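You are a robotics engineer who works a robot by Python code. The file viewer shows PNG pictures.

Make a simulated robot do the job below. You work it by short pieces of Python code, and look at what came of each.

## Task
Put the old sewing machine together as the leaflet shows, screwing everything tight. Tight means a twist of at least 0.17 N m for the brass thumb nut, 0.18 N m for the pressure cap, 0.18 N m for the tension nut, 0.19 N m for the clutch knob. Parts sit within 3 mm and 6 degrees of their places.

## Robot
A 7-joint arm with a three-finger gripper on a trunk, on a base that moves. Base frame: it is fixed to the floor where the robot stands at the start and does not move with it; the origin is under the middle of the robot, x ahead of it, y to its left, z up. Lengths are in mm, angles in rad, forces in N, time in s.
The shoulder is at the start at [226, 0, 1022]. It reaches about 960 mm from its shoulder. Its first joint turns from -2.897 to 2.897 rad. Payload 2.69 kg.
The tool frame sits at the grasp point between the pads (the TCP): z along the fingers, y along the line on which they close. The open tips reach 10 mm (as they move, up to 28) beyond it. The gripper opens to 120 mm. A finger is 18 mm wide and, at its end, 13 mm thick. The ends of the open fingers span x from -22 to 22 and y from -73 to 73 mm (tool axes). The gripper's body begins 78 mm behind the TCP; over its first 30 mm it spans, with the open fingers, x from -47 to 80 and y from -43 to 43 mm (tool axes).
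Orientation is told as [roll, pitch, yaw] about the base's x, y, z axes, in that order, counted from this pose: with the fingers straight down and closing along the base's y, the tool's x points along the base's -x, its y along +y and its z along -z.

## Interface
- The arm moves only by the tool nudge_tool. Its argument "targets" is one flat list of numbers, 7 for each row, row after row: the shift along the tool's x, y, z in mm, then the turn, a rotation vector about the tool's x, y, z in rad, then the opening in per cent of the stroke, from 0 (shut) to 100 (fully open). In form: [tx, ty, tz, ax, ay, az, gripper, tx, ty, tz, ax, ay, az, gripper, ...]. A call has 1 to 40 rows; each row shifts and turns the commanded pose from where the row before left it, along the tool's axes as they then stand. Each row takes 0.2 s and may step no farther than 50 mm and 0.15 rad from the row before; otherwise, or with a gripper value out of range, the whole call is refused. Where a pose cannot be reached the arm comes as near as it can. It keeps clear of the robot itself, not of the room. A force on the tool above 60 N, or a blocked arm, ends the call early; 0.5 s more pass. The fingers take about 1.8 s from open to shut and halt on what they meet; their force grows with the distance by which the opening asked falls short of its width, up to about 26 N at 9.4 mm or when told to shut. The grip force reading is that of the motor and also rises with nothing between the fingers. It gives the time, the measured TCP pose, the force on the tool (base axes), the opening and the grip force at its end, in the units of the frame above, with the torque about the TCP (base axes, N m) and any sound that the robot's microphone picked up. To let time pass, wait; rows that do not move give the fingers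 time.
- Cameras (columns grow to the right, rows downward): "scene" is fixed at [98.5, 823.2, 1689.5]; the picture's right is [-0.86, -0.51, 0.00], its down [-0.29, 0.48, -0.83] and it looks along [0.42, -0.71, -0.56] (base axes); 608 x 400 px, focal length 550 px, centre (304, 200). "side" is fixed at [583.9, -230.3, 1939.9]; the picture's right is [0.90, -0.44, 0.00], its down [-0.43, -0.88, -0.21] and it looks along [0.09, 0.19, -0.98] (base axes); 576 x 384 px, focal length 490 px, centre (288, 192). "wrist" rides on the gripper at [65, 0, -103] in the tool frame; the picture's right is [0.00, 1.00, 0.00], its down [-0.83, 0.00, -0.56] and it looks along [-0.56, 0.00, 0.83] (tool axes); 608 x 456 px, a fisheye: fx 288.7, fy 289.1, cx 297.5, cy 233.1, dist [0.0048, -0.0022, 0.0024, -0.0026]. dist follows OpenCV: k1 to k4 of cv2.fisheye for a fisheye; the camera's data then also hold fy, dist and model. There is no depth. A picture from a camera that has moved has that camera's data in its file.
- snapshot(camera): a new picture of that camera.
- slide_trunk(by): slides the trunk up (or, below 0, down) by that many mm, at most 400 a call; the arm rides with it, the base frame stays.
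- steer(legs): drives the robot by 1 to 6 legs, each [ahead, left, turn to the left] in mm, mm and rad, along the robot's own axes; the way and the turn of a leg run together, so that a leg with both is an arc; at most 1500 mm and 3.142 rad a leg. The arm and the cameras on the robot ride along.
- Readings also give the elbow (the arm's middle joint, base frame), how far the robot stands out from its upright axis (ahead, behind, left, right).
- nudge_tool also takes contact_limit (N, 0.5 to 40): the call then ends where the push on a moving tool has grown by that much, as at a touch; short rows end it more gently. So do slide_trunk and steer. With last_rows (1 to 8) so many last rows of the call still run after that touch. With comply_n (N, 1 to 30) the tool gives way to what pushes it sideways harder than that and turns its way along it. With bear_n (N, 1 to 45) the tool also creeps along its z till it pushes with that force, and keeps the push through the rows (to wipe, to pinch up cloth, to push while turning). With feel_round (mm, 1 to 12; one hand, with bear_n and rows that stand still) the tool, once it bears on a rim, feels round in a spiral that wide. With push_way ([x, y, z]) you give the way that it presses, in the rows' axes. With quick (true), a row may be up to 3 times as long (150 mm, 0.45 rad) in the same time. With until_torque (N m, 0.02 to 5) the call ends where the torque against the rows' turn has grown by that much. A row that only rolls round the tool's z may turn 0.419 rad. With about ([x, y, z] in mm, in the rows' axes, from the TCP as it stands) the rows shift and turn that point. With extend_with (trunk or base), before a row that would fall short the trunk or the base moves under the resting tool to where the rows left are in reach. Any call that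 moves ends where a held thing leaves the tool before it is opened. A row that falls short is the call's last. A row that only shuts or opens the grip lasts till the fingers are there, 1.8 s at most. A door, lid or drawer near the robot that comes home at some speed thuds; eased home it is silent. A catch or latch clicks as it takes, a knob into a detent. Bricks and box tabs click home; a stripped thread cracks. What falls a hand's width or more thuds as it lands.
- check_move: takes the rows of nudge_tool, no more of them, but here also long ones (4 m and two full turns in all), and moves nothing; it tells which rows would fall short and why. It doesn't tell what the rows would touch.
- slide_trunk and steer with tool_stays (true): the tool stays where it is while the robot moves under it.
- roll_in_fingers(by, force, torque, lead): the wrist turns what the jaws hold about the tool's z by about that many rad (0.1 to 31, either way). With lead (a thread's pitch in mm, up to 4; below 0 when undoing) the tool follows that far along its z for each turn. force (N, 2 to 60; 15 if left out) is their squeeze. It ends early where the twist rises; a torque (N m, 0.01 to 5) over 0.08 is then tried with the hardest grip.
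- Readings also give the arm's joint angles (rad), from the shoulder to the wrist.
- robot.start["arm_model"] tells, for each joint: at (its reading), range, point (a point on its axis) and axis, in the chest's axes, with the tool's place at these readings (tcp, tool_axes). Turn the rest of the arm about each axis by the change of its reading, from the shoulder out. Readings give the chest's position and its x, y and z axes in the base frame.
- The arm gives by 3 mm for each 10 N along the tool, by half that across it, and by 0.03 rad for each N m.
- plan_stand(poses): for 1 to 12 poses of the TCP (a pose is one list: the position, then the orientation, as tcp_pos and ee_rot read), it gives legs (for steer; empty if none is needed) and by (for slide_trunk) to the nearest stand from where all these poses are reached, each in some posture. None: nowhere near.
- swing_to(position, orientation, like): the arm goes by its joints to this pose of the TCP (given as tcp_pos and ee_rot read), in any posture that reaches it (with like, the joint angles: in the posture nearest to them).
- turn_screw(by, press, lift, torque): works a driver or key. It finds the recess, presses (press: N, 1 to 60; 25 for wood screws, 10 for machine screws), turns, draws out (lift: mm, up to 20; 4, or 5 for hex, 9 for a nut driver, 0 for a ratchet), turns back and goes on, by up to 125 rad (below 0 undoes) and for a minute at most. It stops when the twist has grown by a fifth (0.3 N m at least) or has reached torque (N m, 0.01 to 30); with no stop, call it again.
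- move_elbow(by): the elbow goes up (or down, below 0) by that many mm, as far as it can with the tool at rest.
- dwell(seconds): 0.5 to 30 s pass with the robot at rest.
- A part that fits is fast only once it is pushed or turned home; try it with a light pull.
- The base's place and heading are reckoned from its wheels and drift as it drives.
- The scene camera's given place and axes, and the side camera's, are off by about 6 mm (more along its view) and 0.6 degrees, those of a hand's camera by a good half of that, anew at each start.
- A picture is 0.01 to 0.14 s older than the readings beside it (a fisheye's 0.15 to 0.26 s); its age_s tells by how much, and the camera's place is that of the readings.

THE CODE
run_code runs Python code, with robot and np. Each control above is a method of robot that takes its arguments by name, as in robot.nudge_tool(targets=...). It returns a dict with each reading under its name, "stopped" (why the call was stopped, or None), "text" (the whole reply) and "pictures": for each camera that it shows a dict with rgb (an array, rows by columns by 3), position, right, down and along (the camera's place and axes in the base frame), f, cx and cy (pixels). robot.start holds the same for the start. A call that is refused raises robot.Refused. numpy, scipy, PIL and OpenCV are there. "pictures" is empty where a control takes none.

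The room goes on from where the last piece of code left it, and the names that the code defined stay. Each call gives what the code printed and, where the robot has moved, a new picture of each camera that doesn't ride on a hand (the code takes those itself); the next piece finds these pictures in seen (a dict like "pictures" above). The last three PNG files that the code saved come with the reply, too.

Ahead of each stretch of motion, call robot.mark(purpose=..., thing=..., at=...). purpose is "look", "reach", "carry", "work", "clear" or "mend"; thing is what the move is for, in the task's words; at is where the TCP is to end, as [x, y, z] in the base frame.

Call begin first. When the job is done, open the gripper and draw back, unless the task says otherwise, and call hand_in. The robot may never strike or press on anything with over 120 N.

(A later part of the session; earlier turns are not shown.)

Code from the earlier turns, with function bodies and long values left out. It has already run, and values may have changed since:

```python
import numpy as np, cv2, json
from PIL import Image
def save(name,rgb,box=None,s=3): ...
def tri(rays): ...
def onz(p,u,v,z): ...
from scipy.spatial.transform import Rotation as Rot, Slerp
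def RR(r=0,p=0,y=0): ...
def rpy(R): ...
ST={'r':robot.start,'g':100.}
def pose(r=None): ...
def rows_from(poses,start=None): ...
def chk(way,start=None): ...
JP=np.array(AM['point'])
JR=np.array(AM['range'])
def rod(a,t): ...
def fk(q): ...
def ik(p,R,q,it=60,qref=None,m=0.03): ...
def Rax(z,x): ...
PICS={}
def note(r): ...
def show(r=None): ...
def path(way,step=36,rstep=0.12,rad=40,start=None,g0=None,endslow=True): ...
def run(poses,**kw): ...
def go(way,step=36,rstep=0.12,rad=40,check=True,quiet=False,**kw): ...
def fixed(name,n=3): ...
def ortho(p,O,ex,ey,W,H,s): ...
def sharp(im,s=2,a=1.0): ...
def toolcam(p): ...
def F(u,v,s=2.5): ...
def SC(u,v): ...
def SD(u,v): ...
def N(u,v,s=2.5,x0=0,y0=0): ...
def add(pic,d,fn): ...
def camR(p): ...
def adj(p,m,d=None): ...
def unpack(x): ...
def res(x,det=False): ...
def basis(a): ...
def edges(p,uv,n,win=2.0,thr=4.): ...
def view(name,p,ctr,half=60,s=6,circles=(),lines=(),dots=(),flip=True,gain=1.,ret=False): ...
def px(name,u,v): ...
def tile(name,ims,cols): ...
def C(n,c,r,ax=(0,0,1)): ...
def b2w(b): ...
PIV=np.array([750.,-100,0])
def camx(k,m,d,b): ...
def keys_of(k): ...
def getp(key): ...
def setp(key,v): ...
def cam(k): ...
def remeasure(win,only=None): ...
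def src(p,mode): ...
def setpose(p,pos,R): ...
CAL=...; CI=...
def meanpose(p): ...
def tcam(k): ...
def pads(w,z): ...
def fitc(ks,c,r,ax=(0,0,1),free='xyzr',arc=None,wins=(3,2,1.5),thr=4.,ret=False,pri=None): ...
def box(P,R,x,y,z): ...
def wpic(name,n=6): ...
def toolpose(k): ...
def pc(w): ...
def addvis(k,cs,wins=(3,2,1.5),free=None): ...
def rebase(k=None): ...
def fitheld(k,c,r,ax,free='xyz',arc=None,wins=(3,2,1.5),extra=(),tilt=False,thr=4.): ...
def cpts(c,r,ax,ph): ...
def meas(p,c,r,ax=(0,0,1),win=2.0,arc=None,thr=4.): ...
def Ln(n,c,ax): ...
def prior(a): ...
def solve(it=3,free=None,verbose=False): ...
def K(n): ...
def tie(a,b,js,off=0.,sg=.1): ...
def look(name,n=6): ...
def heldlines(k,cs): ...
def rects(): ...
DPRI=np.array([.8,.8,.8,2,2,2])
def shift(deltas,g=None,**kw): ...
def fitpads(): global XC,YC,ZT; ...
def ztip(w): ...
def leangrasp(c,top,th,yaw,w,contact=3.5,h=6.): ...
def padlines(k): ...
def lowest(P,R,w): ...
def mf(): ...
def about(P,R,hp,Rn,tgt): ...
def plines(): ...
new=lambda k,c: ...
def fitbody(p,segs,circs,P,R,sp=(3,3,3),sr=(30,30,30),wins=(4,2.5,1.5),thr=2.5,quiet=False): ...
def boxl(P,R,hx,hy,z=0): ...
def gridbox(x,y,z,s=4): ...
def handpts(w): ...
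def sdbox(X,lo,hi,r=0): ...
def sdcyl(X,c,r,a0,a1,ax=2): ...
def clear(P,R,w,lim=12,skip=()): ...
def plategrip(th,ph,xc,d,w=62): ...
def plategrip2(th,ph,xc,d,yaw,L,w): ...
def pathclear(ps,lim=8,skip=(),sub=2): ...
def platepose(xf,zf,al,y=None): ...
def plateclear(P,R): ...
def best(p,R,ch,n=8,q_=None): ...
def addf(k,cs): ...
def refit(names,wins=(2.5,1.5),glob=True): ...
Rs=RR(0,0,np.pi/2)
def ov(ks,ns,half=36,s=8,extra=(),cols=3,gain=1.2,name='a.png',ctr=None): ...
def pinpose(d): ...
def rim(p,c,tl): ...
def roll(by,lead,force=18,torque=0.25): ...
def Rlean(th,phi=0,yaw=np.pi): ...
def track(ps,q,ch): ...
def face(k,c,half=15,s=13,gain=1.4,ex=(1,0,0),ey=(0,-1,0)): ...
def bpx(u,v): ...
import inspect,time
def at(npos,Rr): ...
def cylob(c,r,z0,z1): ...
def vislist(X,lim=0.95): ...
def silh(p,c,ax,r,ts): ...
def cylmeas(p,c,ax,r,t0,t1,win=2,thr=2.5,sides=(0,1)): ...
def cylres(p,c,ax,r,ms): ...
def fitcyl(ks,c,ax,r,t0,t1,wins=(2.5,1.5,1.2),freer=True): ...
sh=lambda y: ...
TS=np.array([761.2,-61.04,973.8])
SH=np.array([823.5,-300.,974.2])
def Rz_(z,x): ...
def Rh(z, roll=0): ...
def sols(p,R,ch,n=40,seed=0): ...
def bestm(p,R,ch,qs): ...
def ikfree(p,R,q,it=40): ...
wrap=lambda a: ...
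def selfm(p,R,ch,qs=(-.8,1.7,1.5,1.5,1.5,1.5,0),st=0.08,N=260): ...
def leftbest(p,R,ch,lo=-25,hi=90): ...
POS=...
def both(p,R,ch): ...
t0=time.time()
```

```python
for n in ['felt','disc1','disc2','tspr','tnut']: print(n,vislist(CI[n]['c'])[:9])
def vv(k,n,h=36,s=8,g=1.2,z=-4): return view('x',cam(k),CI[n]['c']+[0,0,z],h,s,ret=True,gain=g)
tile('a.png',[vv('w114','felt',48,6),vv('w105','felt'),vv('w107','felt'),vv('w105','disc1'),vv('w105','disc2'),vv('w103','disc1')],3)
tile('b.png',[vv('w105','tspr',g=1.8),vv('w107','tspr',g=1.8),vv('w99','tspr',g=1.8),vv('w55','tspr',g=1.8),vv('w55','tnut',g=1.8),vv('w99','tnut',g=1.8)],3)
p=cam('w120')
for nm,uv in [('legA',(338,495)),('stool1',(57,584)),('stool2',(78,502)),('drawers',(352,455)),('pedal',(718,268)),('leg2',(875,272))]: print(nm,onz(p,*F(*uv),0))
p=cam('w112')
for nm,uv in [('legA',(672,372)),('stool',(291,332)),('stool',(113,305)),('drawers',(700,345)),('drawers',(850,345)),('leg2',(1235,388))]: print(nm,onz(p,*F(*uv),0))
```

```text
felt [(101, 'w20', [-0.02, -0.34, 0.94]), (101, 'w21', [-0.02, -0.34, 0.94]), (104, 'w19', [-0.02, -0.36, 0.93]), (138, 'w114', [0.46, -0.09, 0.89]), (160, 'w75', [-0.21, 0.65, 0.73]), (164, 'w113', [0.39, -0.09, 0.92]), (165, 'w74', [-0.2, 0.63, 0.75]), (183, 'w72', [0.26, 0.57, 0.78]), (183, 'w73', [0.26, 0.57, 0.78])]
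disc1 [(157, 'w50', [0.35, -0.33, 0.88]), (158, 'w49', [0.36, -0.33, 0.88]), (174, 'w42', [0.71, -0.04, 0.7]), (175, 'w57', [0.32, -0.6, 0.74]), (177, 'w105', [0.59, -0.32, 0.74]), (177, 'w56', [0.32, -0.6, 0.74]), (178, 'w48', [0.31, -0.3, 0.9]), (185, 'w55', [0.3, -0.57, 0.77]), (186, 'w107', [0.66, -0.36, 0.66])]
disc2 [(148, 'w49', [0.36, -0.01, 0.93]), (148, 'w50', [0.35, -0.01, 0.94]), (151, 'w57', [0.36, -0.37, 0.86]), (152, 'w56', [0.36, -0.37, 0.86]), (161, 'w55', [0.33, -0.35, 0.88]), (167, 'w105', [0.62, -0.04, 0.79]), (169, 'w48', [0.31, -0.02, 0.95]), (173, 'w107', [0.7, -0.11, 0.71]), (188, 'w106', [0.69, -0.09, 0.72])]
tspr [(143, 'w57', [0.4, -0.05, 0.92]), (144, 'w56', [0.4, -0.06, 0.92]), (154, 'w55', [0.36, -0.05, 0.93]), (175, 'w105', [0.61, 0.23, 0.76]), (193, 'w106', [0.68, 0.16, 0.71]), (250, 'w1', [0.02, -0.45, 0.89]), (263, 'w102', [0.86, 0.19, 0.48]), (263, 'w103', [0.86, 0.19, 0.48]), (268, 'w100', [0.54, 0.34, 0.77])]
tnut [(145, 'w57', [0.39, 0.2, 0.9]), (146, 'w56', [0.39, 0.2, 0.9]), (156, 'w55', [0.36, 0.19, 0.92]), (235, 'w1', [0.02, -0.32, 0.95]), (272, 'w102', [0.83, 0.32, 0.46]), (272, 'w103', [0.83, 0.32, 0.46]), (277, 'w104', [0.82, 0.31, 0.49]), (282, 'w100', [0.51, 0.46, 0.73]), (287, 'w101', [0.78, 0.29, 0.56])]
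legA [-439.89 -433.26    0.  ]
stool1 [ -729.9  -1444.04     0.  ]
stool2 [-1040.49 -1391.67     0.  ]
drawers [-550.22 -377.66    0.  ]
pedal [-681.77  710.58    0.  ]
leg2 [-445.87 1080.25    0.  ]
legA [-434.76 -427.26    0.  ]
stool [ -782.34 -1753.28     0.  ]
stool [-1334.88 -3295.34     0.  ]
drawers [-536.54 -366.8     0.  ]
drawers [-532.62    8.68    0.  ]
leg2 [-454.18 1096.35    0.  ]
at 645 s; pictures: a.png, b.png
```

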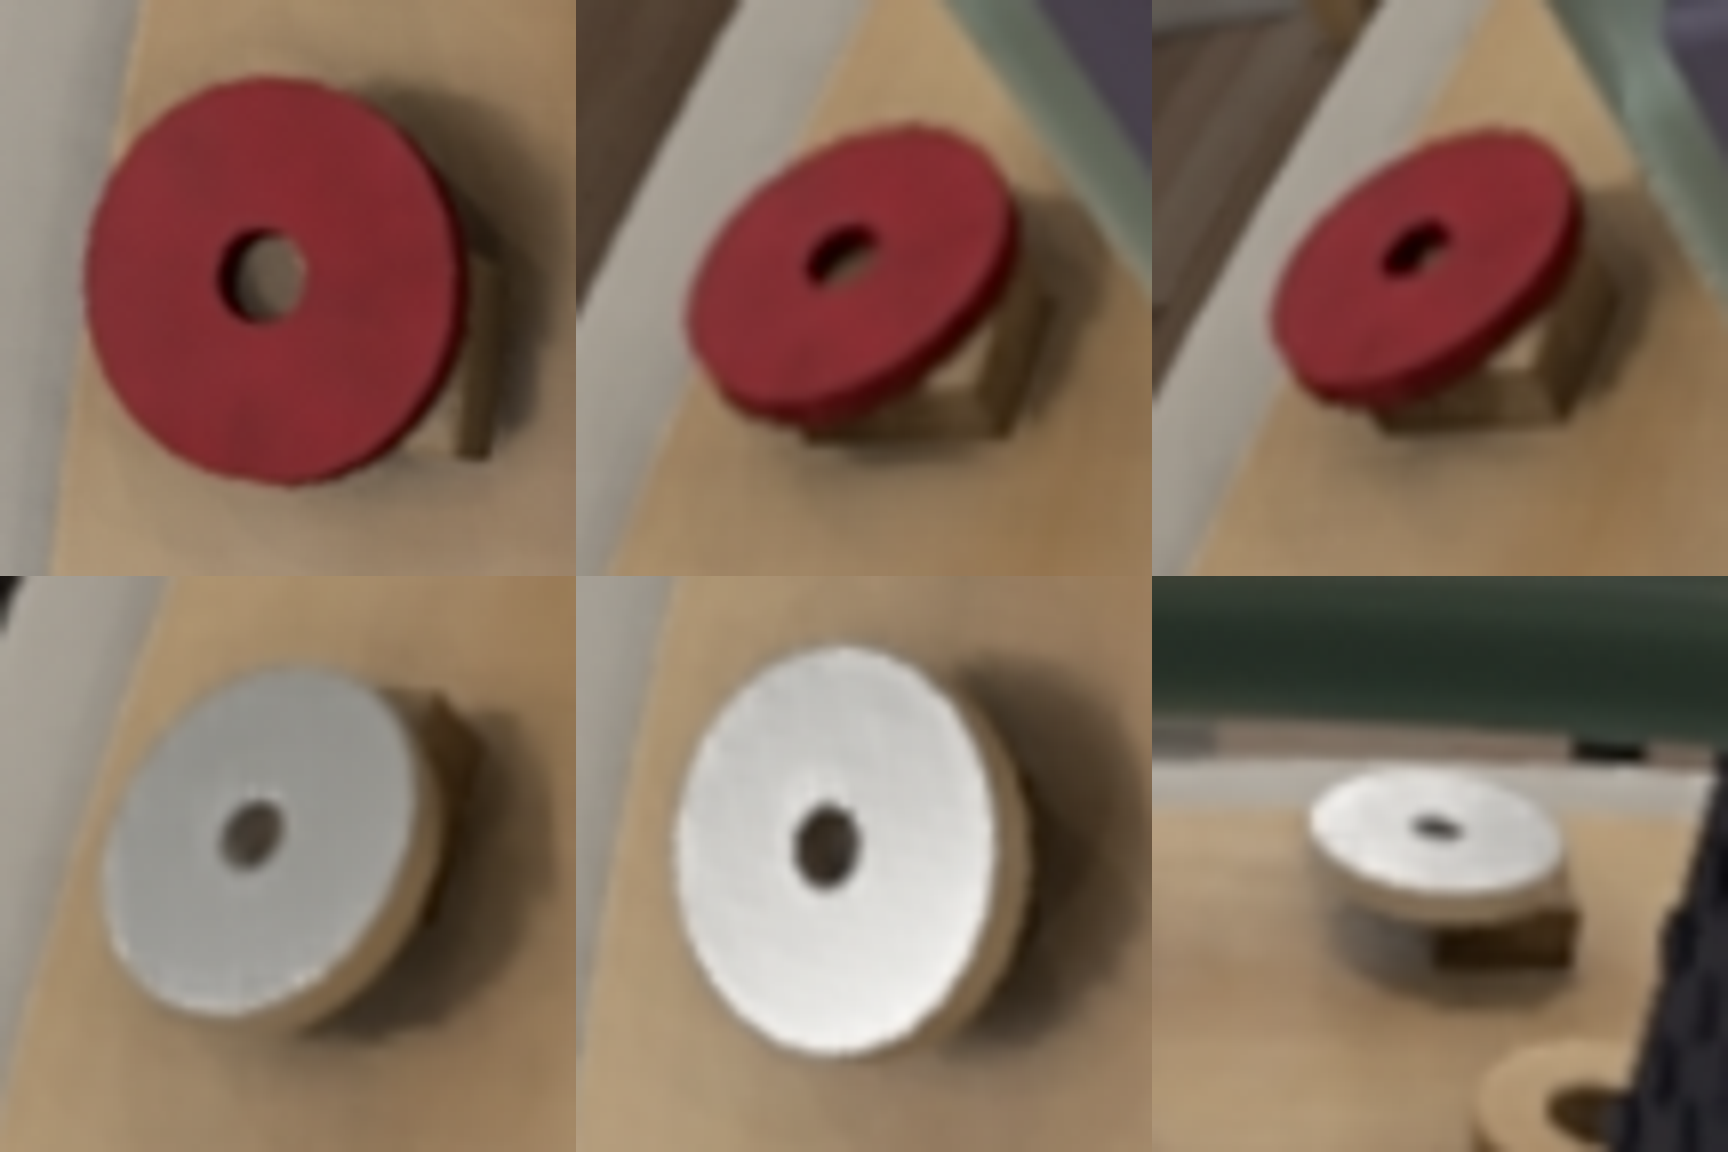

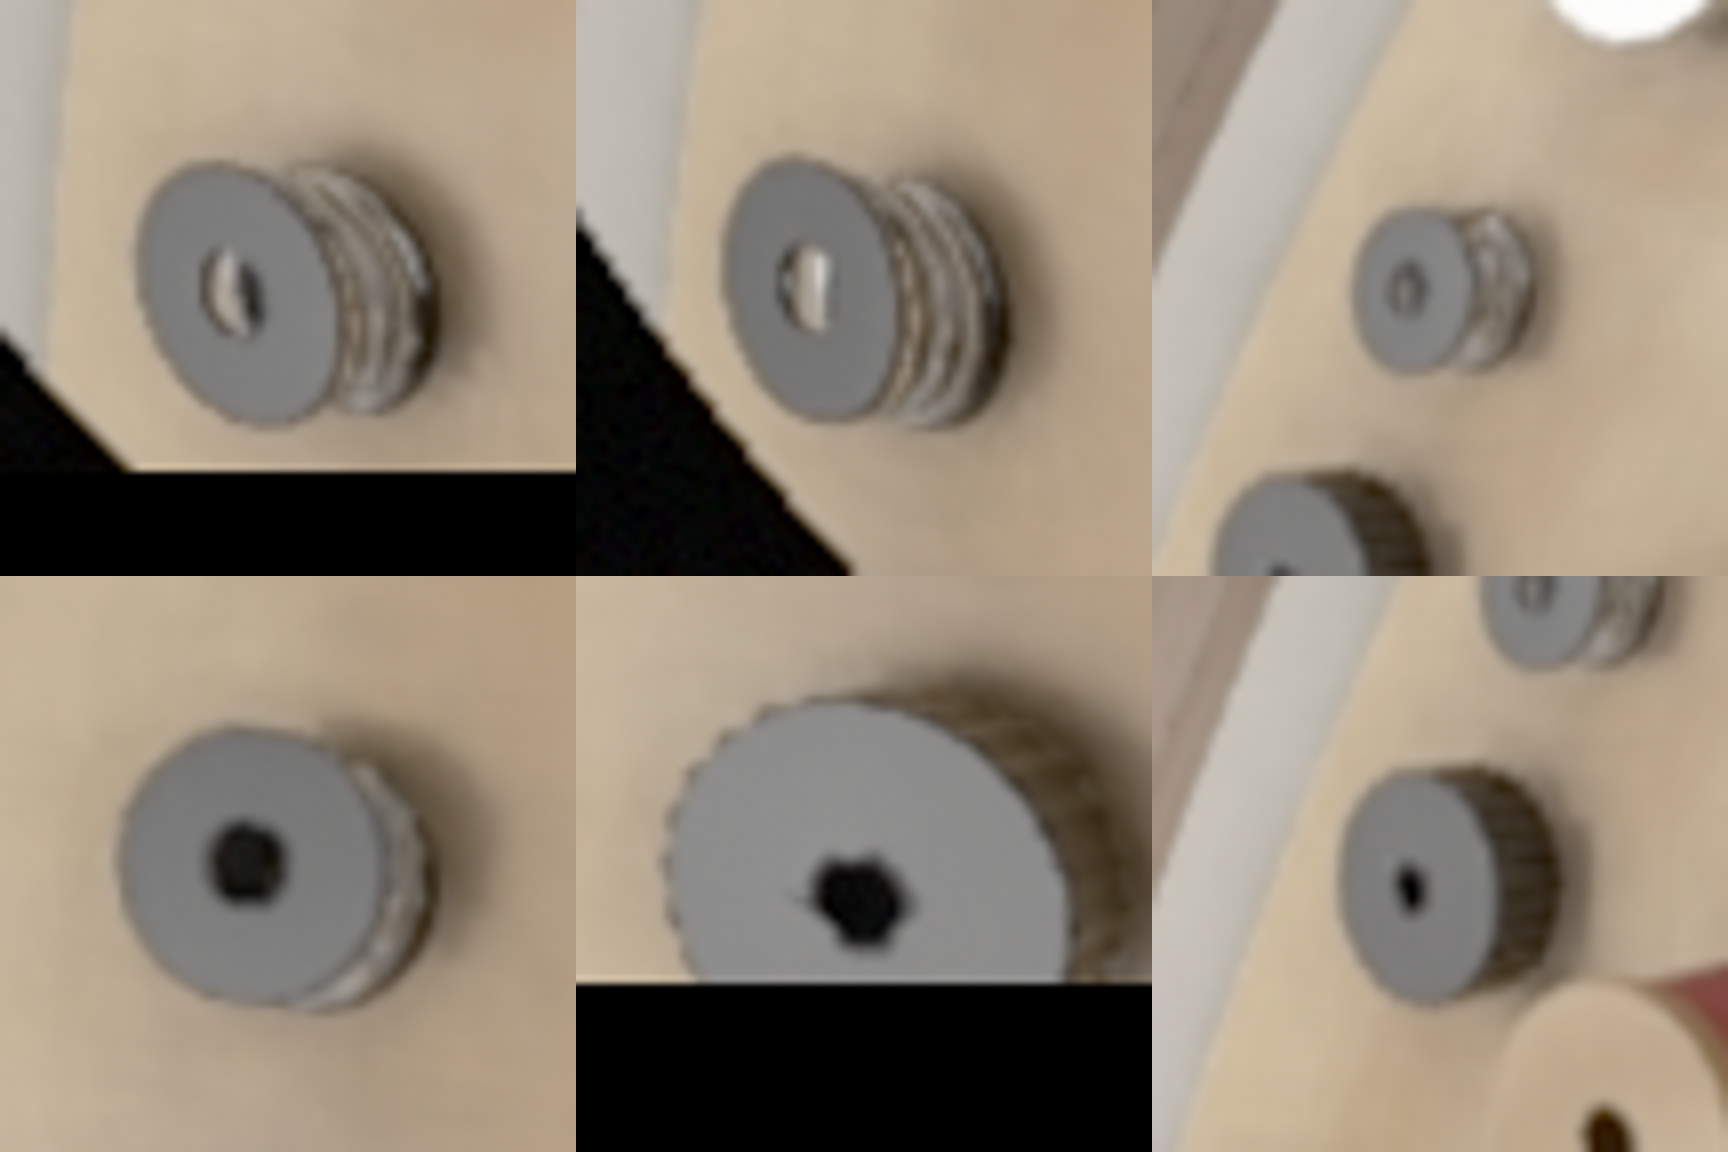

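```python
def topv(k,c,z,h=26,s=11,g=1.3,circ=()):
    im=ortho(cam(k),(c[0]+h,c[1]+h,z),(0,-1,0),(-1,0,0),2*h,2*h,s); im=np.clip(255*(im/255.)**(1/g),0,255).astype(np.uint8).copy()
    for t in range(-20,21,5):
        for u in range(-20,21,5): cv2.circle(im,(int((h-t)*s),int((h-u)*s)),1 if (t or u) else 3,(0,255,255),-1)
    return im
fc=CI['felt']['c']; d1=CI['disc1']['c']; d2=CI['disc2']['c']
tile('a.png',[topv('w114',fc,766.3),topv('w105',fc,766.3),topv('w20',fc,766.3),topv('w114',fc,775.2),topv('w105',fc,775.2),topv('w20',fc,775.2)],3)
tile('b.png',[topv('w103',d1,766.3),topv('w105',d1,774.6),topv('w50',d1,774.6),topv('w103',d2,766.3),topv('w105',d2,774.6),topv('w57',d2,766.3)],3)
```

```text
at 645 s; pictures: a.png, b.png
```

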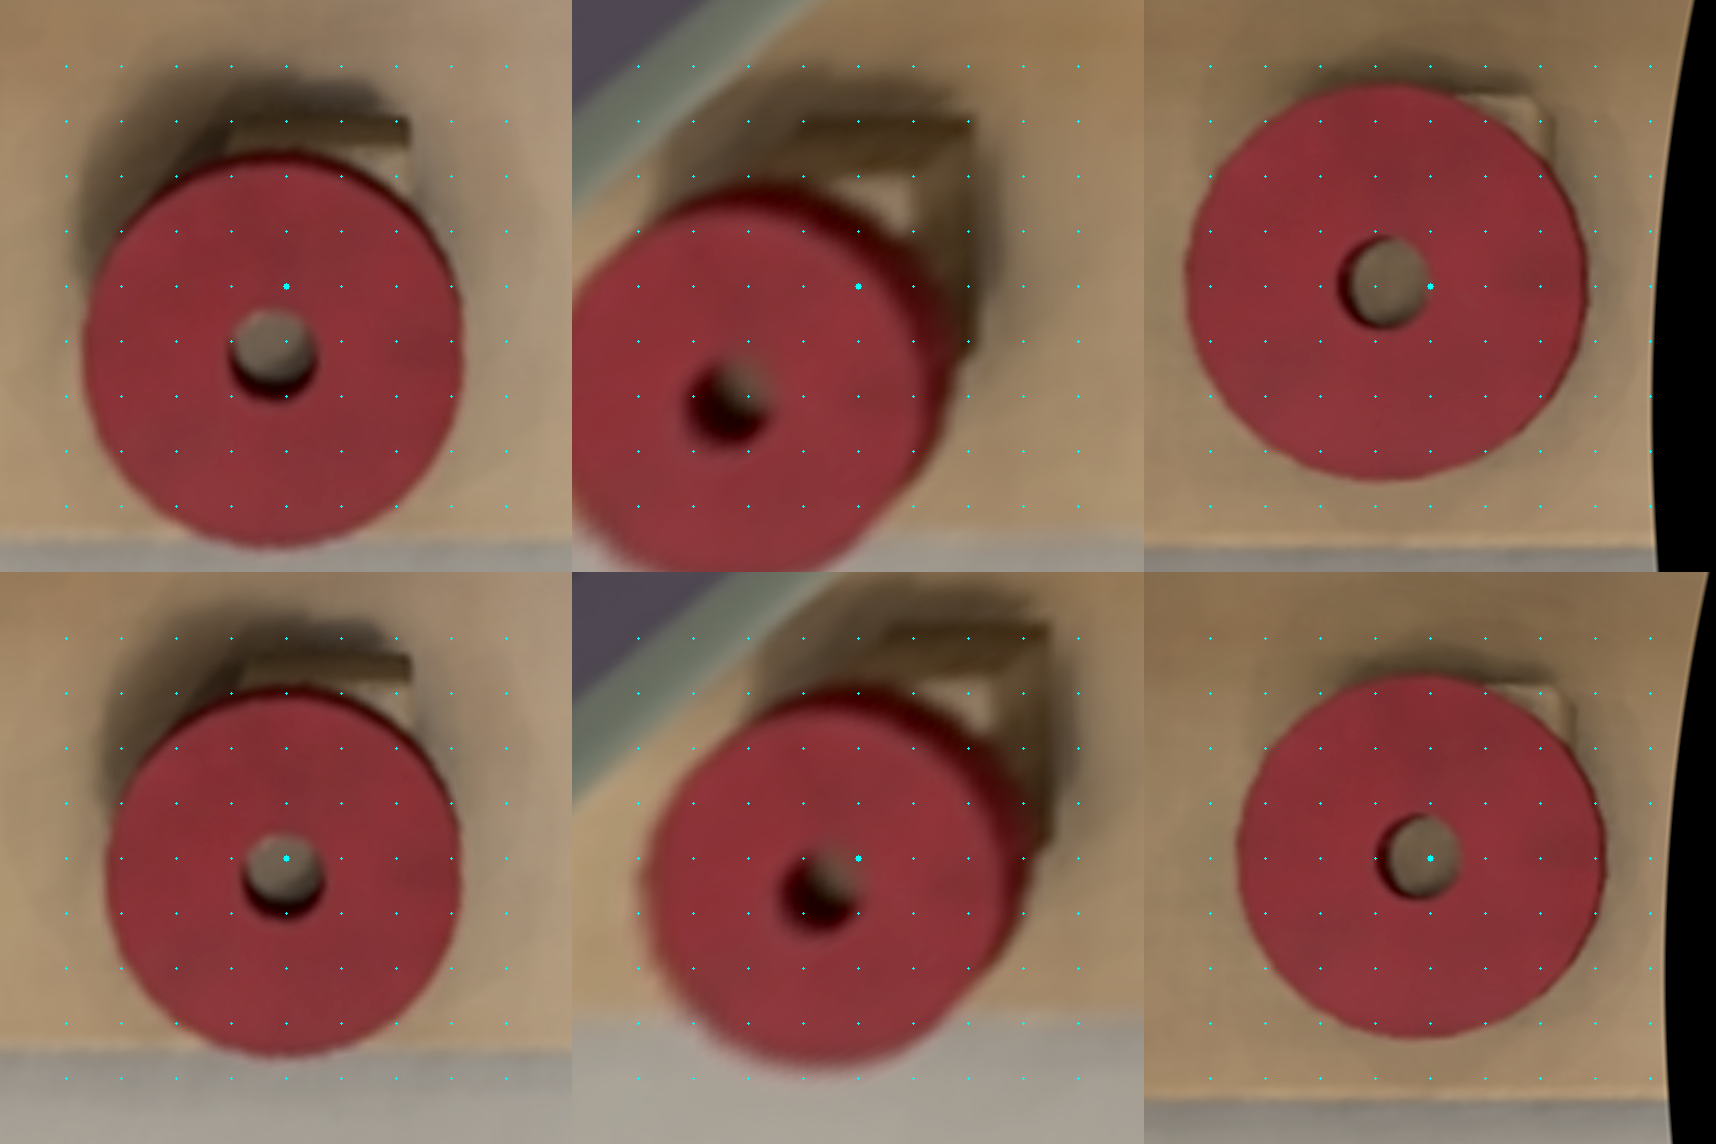

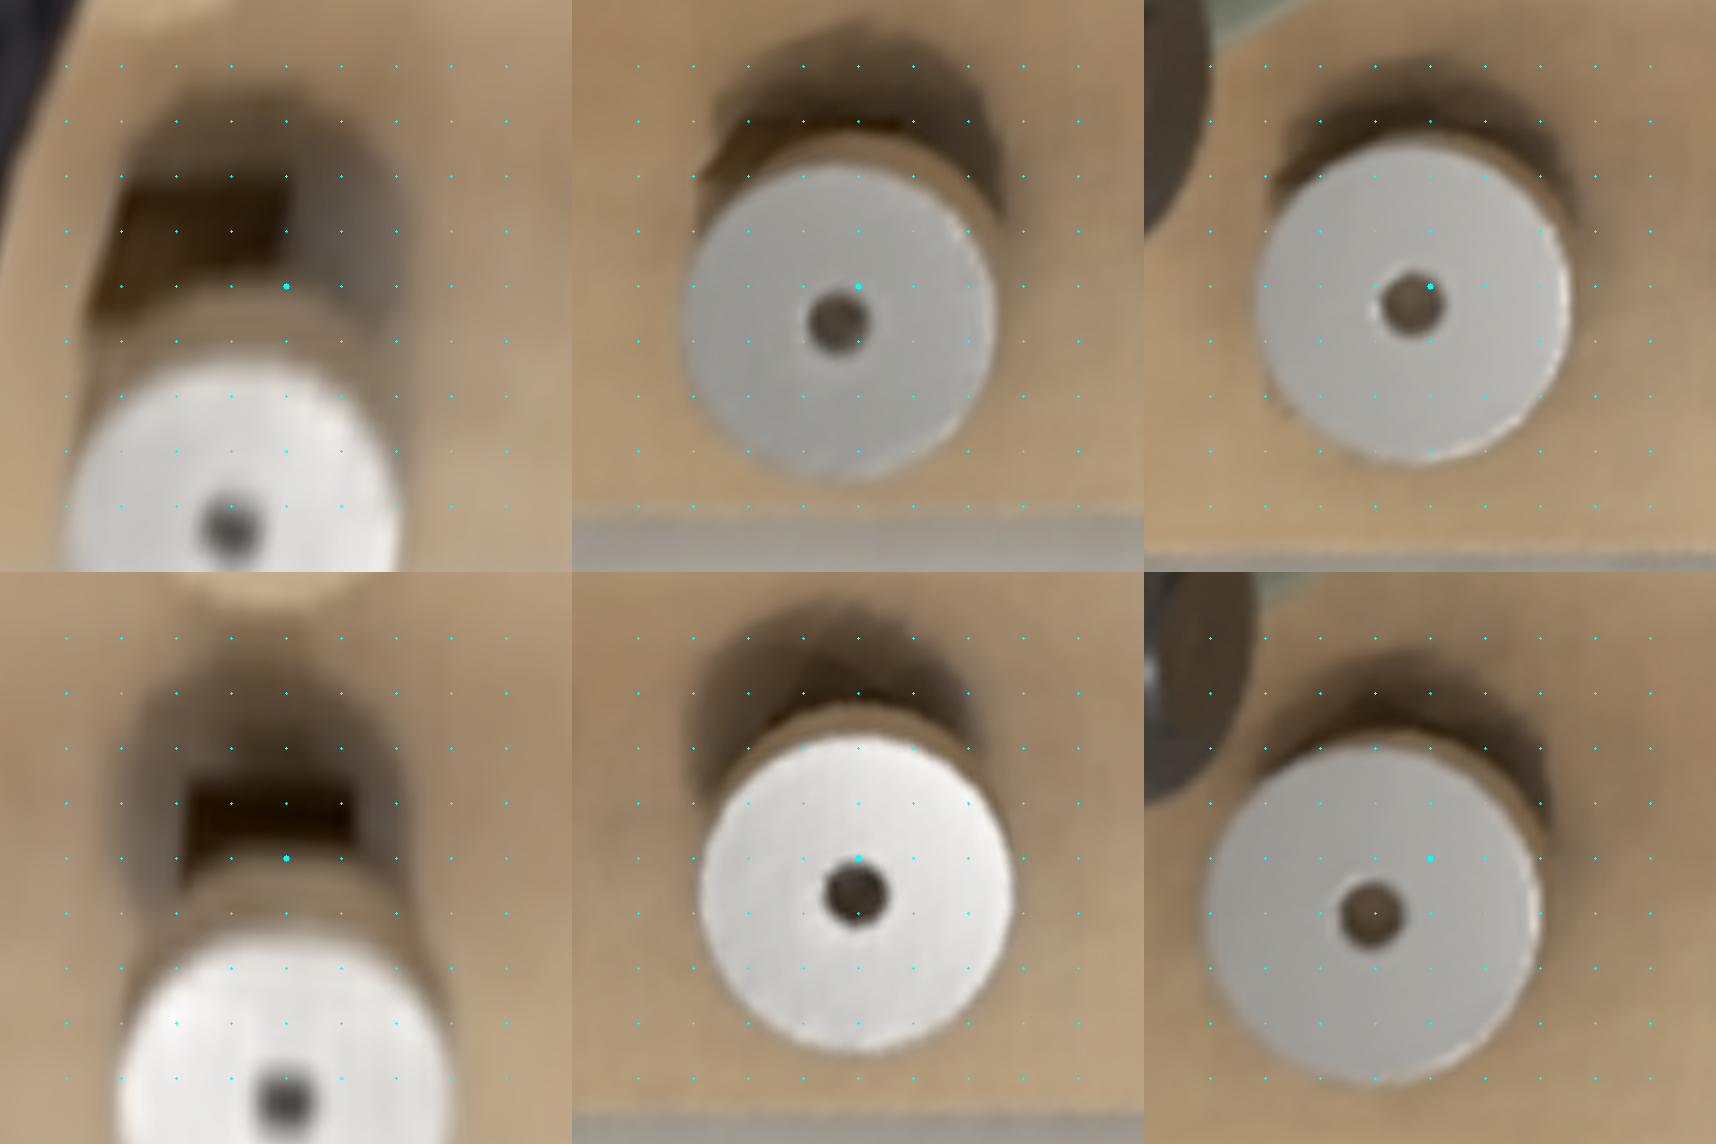

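```python
P,R=toolpose('w121'); ST['cmd']=pose()
P=ST['cmd'][0]; Rp=RR(0,0,np.pi)
g=pc(44)
way=[(P+[0,0,30],ST['cmd'][1],ST['g']),(np.array([745,0,1060.]),RR(0,0,2.2),g),(np.array([565,-18,885.]),Rp,g)]
ps=path(way,step=38,rad=30); print(len(ps),pathclear(ps,9))
robot.mark(purpose='reach',thing='red felt',at=[537.5,-18,801])
r=go(way,step=38,rad=30)
look('w122')
r=note(robot.steer(legs=[[22,-299,0.002]],tool_stays=True)); show(r); print(r['robot x, y, heading'])
ST['stand']=1; ST['cmd']=pose()
CAL['b'].setdefault(1,np.zeros_like(CAL['b'][0])) if isinstance(CAL['b'],dict) and 0 in CAL['b'] else None
look('w123')
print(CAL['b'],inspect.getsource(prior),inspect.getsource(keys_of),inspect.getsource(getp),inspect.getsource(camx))
tile('a.png',[np.array(Image.fromarray(np.uint8(PICS[k]['rgb'][::-1,::-1])).resize((912,684),Image.LANCZOS)) for k in ('w122','w123')],2)
```

```text
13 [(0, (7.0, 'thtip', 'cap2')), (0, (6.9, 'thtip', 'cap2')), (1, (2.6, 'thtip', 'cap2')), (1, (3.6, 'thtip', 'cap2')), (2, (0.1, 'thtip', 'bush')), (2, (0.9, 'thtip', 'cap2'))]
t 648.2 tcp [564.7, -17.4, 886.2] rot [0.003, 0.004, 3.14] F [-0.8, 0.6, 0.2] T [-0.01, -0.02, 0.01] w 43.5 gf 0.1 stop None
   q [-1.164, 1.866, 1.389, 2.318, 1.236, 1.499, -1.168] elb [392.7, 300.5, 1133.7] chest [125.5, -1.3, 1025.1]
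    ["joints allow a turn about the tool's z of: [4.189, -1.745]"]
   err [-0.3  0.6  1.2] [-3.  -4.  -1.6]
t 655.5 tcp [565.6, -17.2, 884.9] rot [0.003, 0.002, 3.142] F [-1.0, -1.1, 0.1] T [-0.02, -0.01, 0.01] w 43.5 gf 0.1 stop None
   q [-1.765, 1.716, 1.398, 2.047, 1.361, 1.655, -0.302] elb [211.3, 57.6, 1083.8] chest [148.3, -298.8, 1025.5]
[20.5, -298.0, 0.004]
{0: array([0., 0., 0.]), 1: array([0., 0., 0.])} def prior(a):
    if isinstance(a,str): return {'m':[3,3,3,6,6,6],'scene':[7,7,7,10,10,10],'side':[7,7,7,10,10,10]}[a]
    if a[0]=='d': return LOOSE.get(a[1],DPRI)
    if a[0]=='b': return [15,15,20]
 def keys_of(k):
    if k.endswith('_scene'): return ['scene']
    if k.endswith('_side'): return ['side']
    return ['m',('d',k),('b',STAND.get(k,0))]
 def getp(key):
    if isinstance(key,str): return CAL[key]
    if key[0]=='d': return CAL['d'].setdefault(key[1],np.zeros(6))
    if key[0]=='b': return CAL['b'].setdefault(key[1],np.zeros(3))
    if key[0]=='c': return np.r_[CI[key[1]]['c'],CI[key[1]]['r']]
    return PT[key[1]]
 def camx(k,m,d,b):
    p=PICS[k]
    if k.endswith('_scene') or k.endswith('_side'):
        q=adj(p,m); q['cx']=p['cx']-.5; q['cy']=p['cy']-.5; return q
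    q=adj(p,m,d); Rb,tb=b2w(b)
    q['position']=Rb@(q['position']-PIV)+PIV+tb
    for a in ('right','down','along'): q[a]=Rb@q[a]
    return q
at 656 s; pictures: scene, side, a.png
```

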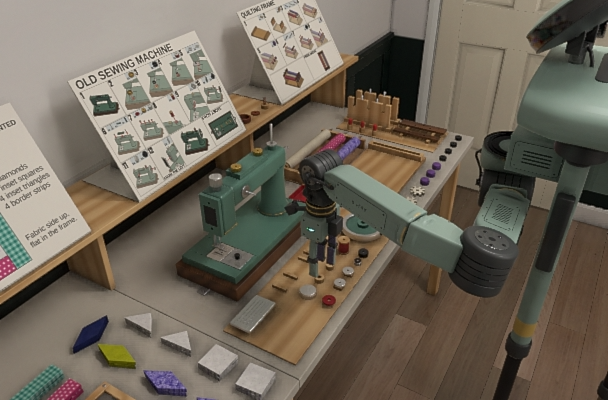

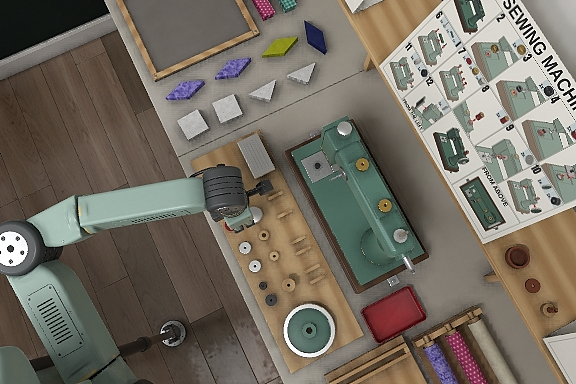

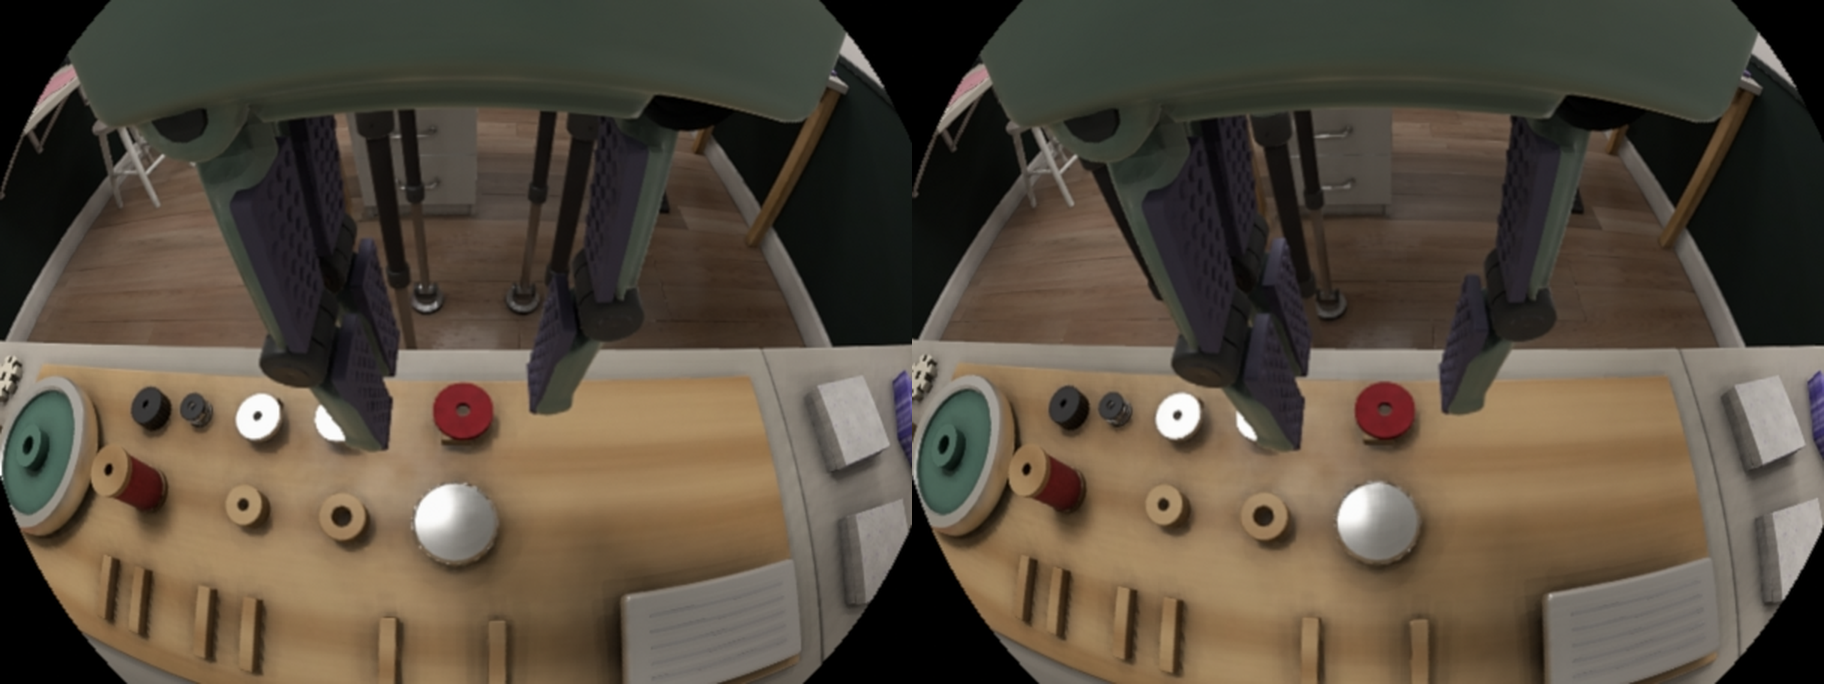

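```python
addvis('w122',['felt','disc2','clutch_o','spool_o','hub_o','tspr','sstand'])
addvis('w123',['felt','disc2','clutch_o','spool_o','sstand'],wins=(9,7,5,3,2),free=lambda a:a==('b',1))
addvis('w123',['felt','disc2','clutch_o','spool_o','hub_o','tspr','sstand'],free=lambda a:a in(('b',1),('d','w123')))
print(CAL['b'],DPRI); P,R=toolpose('w123'); print(P,rpy(R))
tile('a.png',[view('x',cam('w123'),CI[n]['c'],30,8,circles=[(CI[n]['c'],CI[n]['r'])],ret=True) for n in ['felt','disc2','clutch_o','spool_o','hub_o','tspr']],3)
def safe(way,lim=4,skip=(),**kw):
    ps=path(way,kw.get('step',36),kw.get('rstep',.12),kw.get('rad',40)); c=pathclear(ps,lim,skip)
    if c: raise RuntimeError(str(c))
    return go(way,**kw)
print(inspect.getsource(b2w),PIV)
```

```text
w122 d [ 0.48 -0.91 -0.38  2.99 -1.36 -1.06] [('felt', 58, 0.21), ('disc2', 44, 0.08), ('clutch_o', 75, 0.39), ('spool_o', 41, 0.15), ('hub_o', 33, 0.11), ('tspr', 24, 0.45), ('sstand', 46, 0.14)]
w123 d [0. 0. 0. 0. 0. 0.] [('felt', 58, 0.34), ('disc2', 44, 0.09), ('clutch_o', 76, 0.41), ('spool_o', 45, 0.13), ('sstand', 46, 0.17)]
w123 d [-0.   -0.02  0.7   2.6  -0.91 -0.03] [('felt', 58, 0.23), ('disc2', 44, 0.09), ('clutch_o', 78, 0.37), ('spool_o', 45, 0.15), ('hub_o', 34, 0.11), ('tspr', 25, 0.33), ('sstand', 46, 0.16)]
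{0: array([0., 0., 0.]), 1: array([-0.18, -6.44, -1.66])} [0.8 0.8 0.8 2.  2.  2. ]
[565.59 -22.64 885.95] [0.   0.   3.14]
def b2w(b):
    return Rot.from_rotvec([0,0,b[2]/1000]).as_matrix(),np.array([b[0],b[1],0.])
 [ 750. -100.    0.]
at 656 s; pictures: a.png
```

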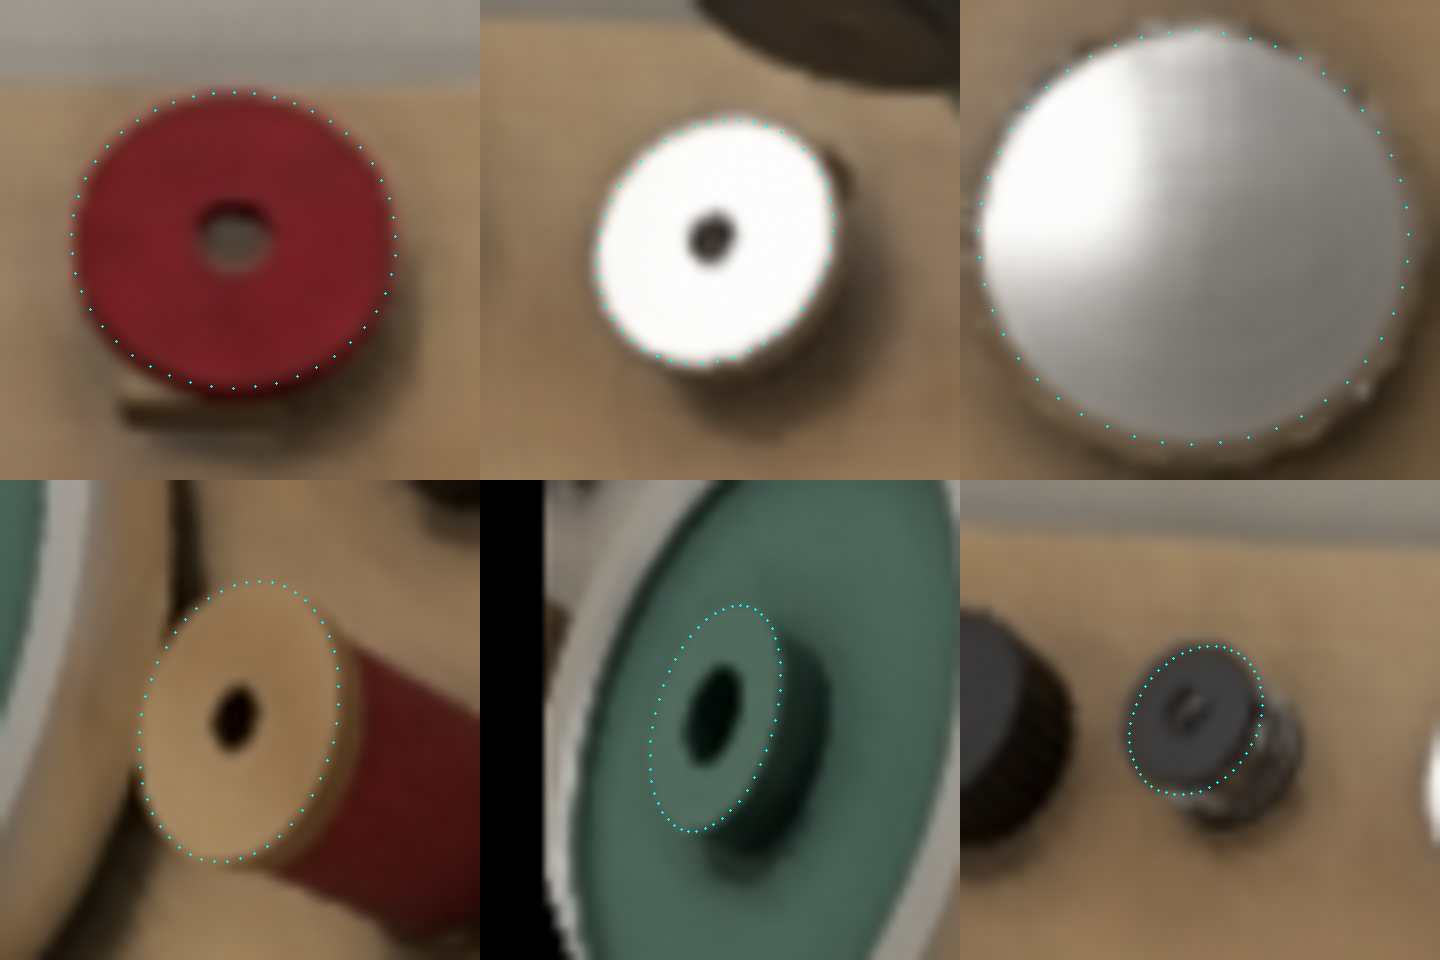

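```python
def wpose(r=None):
    p,R=pose(r); Rb,tb=b2w(CAL['b'].get(ST.get('stand',0),np.zeros(3))); return Rb@(p-PIV)+PIV+tb,Rb@R
def run(poses,**kw):
    r=None
    for i in range(0,len(poses),40):
        ch=poses[i:i+40]
        r=note(robot.nudge_tool(targets=rows_from(ch),**kw))
        ST['g']=ch[-1][2]
        if r['stopped'] or kw.get('bear_n') or kw.get('comply_n'):
            ST['cmd']=wpose(r)
            if r['stopped']: break
        else: ST['cmd']=(np.array(ch[-1][0]),ch[-1][1])
    return r
def go(way,step=36,rstep=0.12,rad=40,check=True,quiet=False,**kw):
    ps=path(way,step,rstep,rad)
    if check:
        t=robot.check_move(targets=rows_from(ps[:40]))['text']
        if 'every row is in reach' not in t: raise RuntimeError(t)
    r=run(ps,**kw)
    if not quiet:
        show(r); p,R=wpose(r); print('   world',p,'err',p-ST['cmd'][0],Rot.from_matrix(R@ST['cmd'][1].T).as_rotvec()*1000)
    return r
def roll(by,lead,force=18,torque=0.25):
    r=note(robot.roll_in_fingers(by=by,force=force,torque=torque,lead=lead)); show(r)
    ST['cmd']=wpose(r); ST['g']=pc(r['gripper_width']); return r
refit(['tspr'],glob=False)
rebase('w123')
fc=CI['felt']['c']
Pg=np.array([fc[0],fc[1],0])-Rp@np.array([-0.5,0.2,0]); Pg[2]=799.7
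r=safe([(Pg+[0,0,45],Rp,pc(43)),(Pg+[0,0,17],Rp,pc(43))],step=30,rad=15)
look('w124'); addvis('w124',['felt','disc2','clutch_o','sstand']); P,R=toolpose('w124'); print(P,rpy(R),Pg)
c,rr=fitc('w124',fc,15.9,free='xyr'); c,rr=fitc('w124',fc,3.7,free='xyr')
save('a.png',PICS['w124']['rgb'][::-1,::-1],s=2.5)
```

```text
tspr [ 542.68 -180.91  777.06] 9.32 None
t 657.2 tcp [536.9, -11.5, 816.1] rot [0.003, 0.002, 3.142] F [0.9, -0.4, 0.3] T [-0.05, 0.02, -0.02] w 43.5 gf 0.1 stop None
   q [-1.85, 1.63, 1.531, 2.14, 1.497, 1.571, -0.288] elb [180.5, 57.3, 1047.6] chest [148.4, -299.0, 1025.5]
    ["joints allow a turn about the tool's z of: [3.142, -2.618]"]
   world [536.87 -17.59 816.1 ] err [-1.15  0.22 -0.6 ] [-3.   -2.   -1.26]
w124 d [ 0.75 -1.11  0.6   2.45 -1.61  1.03] [('felt', 86, 0.18), ('disc2', 57, 0.1), ('clutch_o', 87, 0.42), ('sstand', 66, 0.15)]
[537.67 -17.94 816.67] [0.   0.   3.14] [538.02 -17.81 799.7 ]
  circle [537.49 -17.96 778.73] r 15.82 n 85 mad 0.09
  circle [537.58 -17.96 778.73] r 3.80 n 19 mad 0.11
at 658 s; pictures: scene, side, a.png
```

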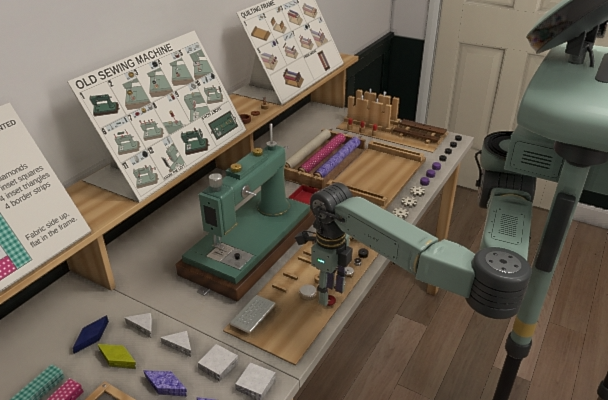

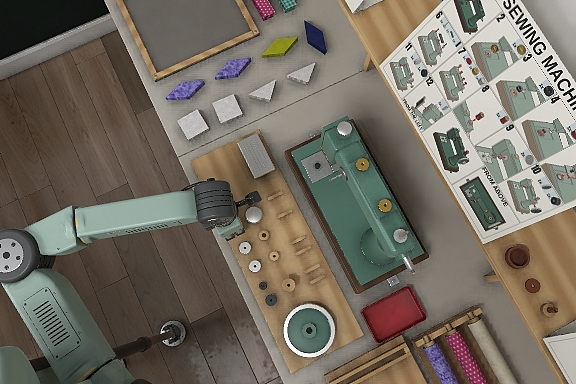

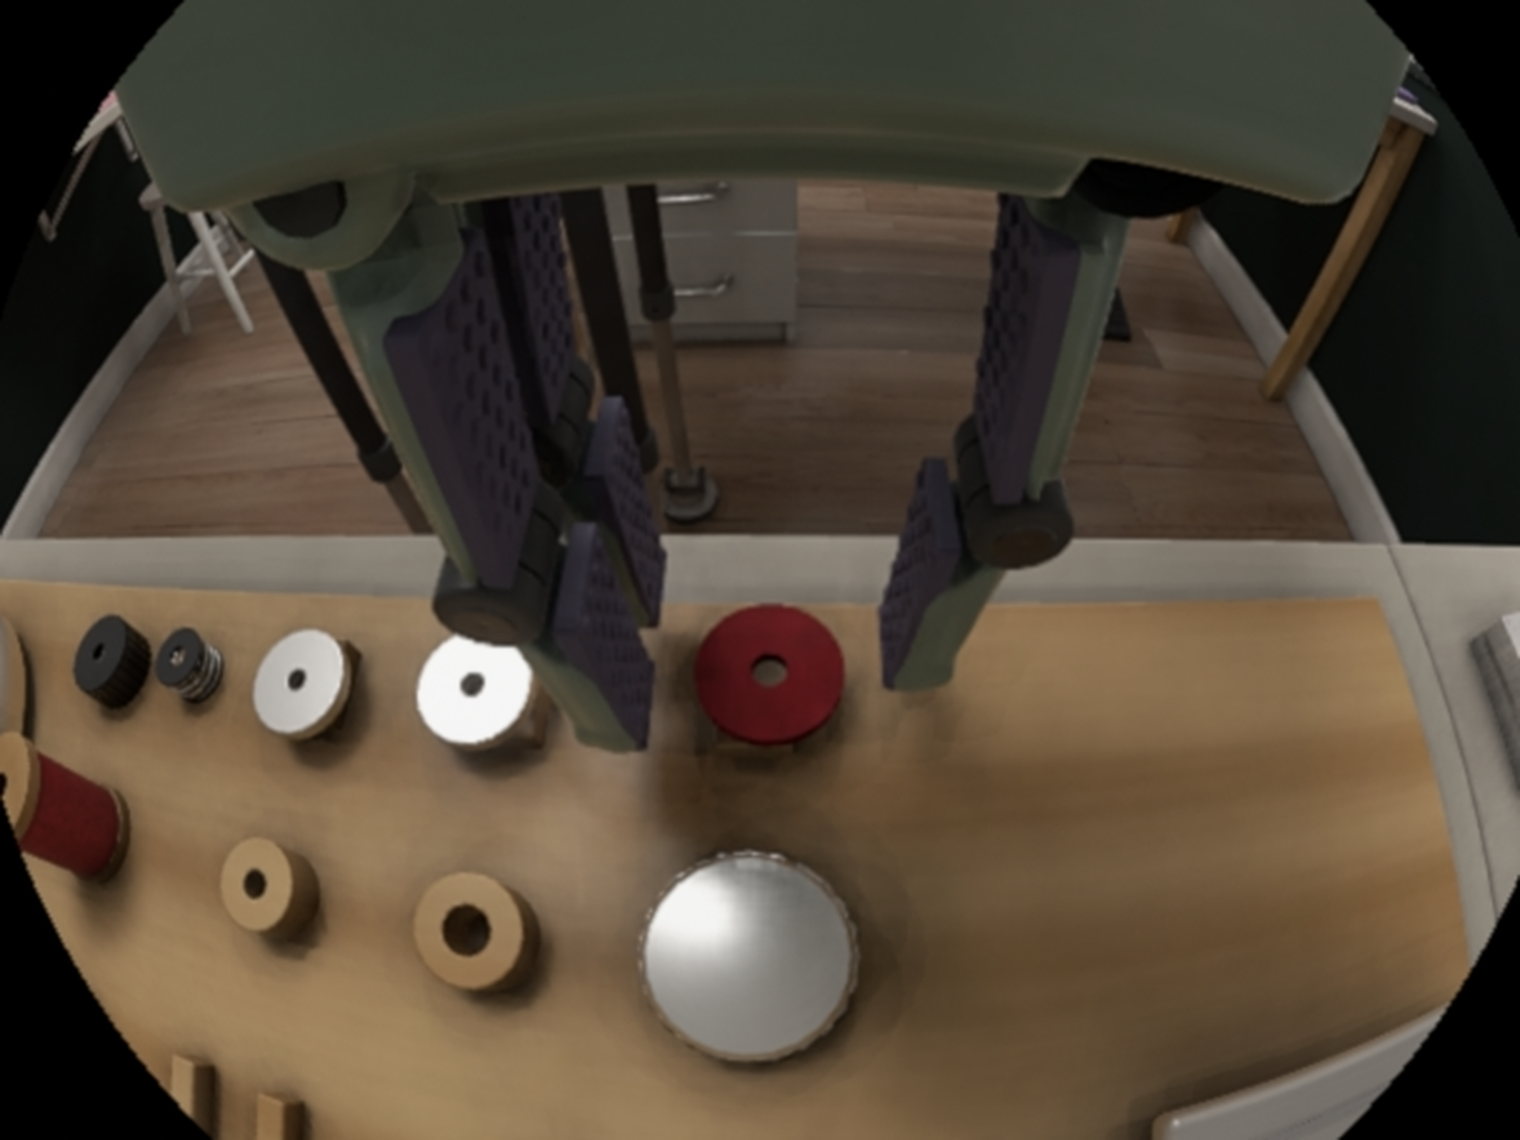

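```python
rebase('w124')
r=go([(Pg,Rp,pc(40))],step=9,contact_limit=3)
r=shift([(0,0,0,0)]*3)
robot.mark(purpose='carry',thing='red felt',at=[823.2,-223.8,1044])
r=shift([(0,0,1.5),(0,0,2.5)])
r=note(robot.dwell(seconds=1.0)); show(r)
look('w125')
hc,ha,cs=fitheld('w125',(-0.5,0.2,21),3.8,(0,0,1),free='xyz',extra=[(0,15.85,None)],tilt=True)
view('a.png',tcam('w125'),hc,60,9,circles=cs,gain=1.4)
```

```text
t 658.9 tcp [537.5, -11.5, 798.9] rot [0.0, -0.001, 3.142] F [0.7, 0.3, -0.9] T [0.02, 0.0, 0.01] w 40.8 gf 0.1 stop None
   q [-1.848, 1.611, 1.567, 2.142, 1.534, 1.55, -0.288] elb [184.2, 56.7, 1038.9] chest [148.3, -299.0, 1025.5]
    ["joints allow a turn about the tool's z of: [3.142, -2.618]"]
   world [537.47 -17.59 798.9 ] err [-0.55  0.22 -0.8 ] [ 0.    1.   -1.26]
t 660.1 tcp [537.6, -11.5, 798.8] rot [0.006, -0.008, 3.141] F [-0.3, -0.4, 0.5] T [0.01, -0.01, -0.01] w 30.8 gf 25.8 stop None
   q [-1.843, 1.613, 1.569, 2.135, 1.527, 1.555, -0.286] elb [185.0, 58.1, 1040.8] chest [148.4, -299.0, 1025.4]
    ['mean force: [0.31, 0.27, 0.02]', "joints allow a turn about the tool's z of: [3.142, -2.618]"]
t 660.8 tcp [537.1, -11.4, 803.8] rot [0.005, -0.006, 3.14] F [1.0, 0.3, 0.3] T [-0.01, -0.02, 0.02] w 30.8 gf 25.7 stop None
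   q [-1.847, 1.618, 1.559, 2.133, 1.517, 1.56, -0.283] elb [183.5, 55.1, 1043.5] chest [148.3, -299.0, 1025.5]
    ["joints allow a turn about the tool's z of: [3.142, -2.618]"]
t 661.8 tcp [537.1, -11.2, 803.5] rot [0.004, -0.008, 3.143] F [0.4, -1.0, -0.4] T [-0.02, 0.02, 0.0] w 30.8 gf 25.8 stop None
   q [-1.847, 1.618, 1.56, 2.133, 1.518, 1.56, -0.283] elb [183.5, 55.1, 1043.5] chest [148.4, -299.0, 1025.4]
    ['mean force: [0.04, -0.17, 0.18]']
  held [-0.94  0.61 20.97] r 3.80 axis [ 0.39 -1.92 99.98] n 109 mad 0.14
at 662 s; pictures: scene, side, a.png
```

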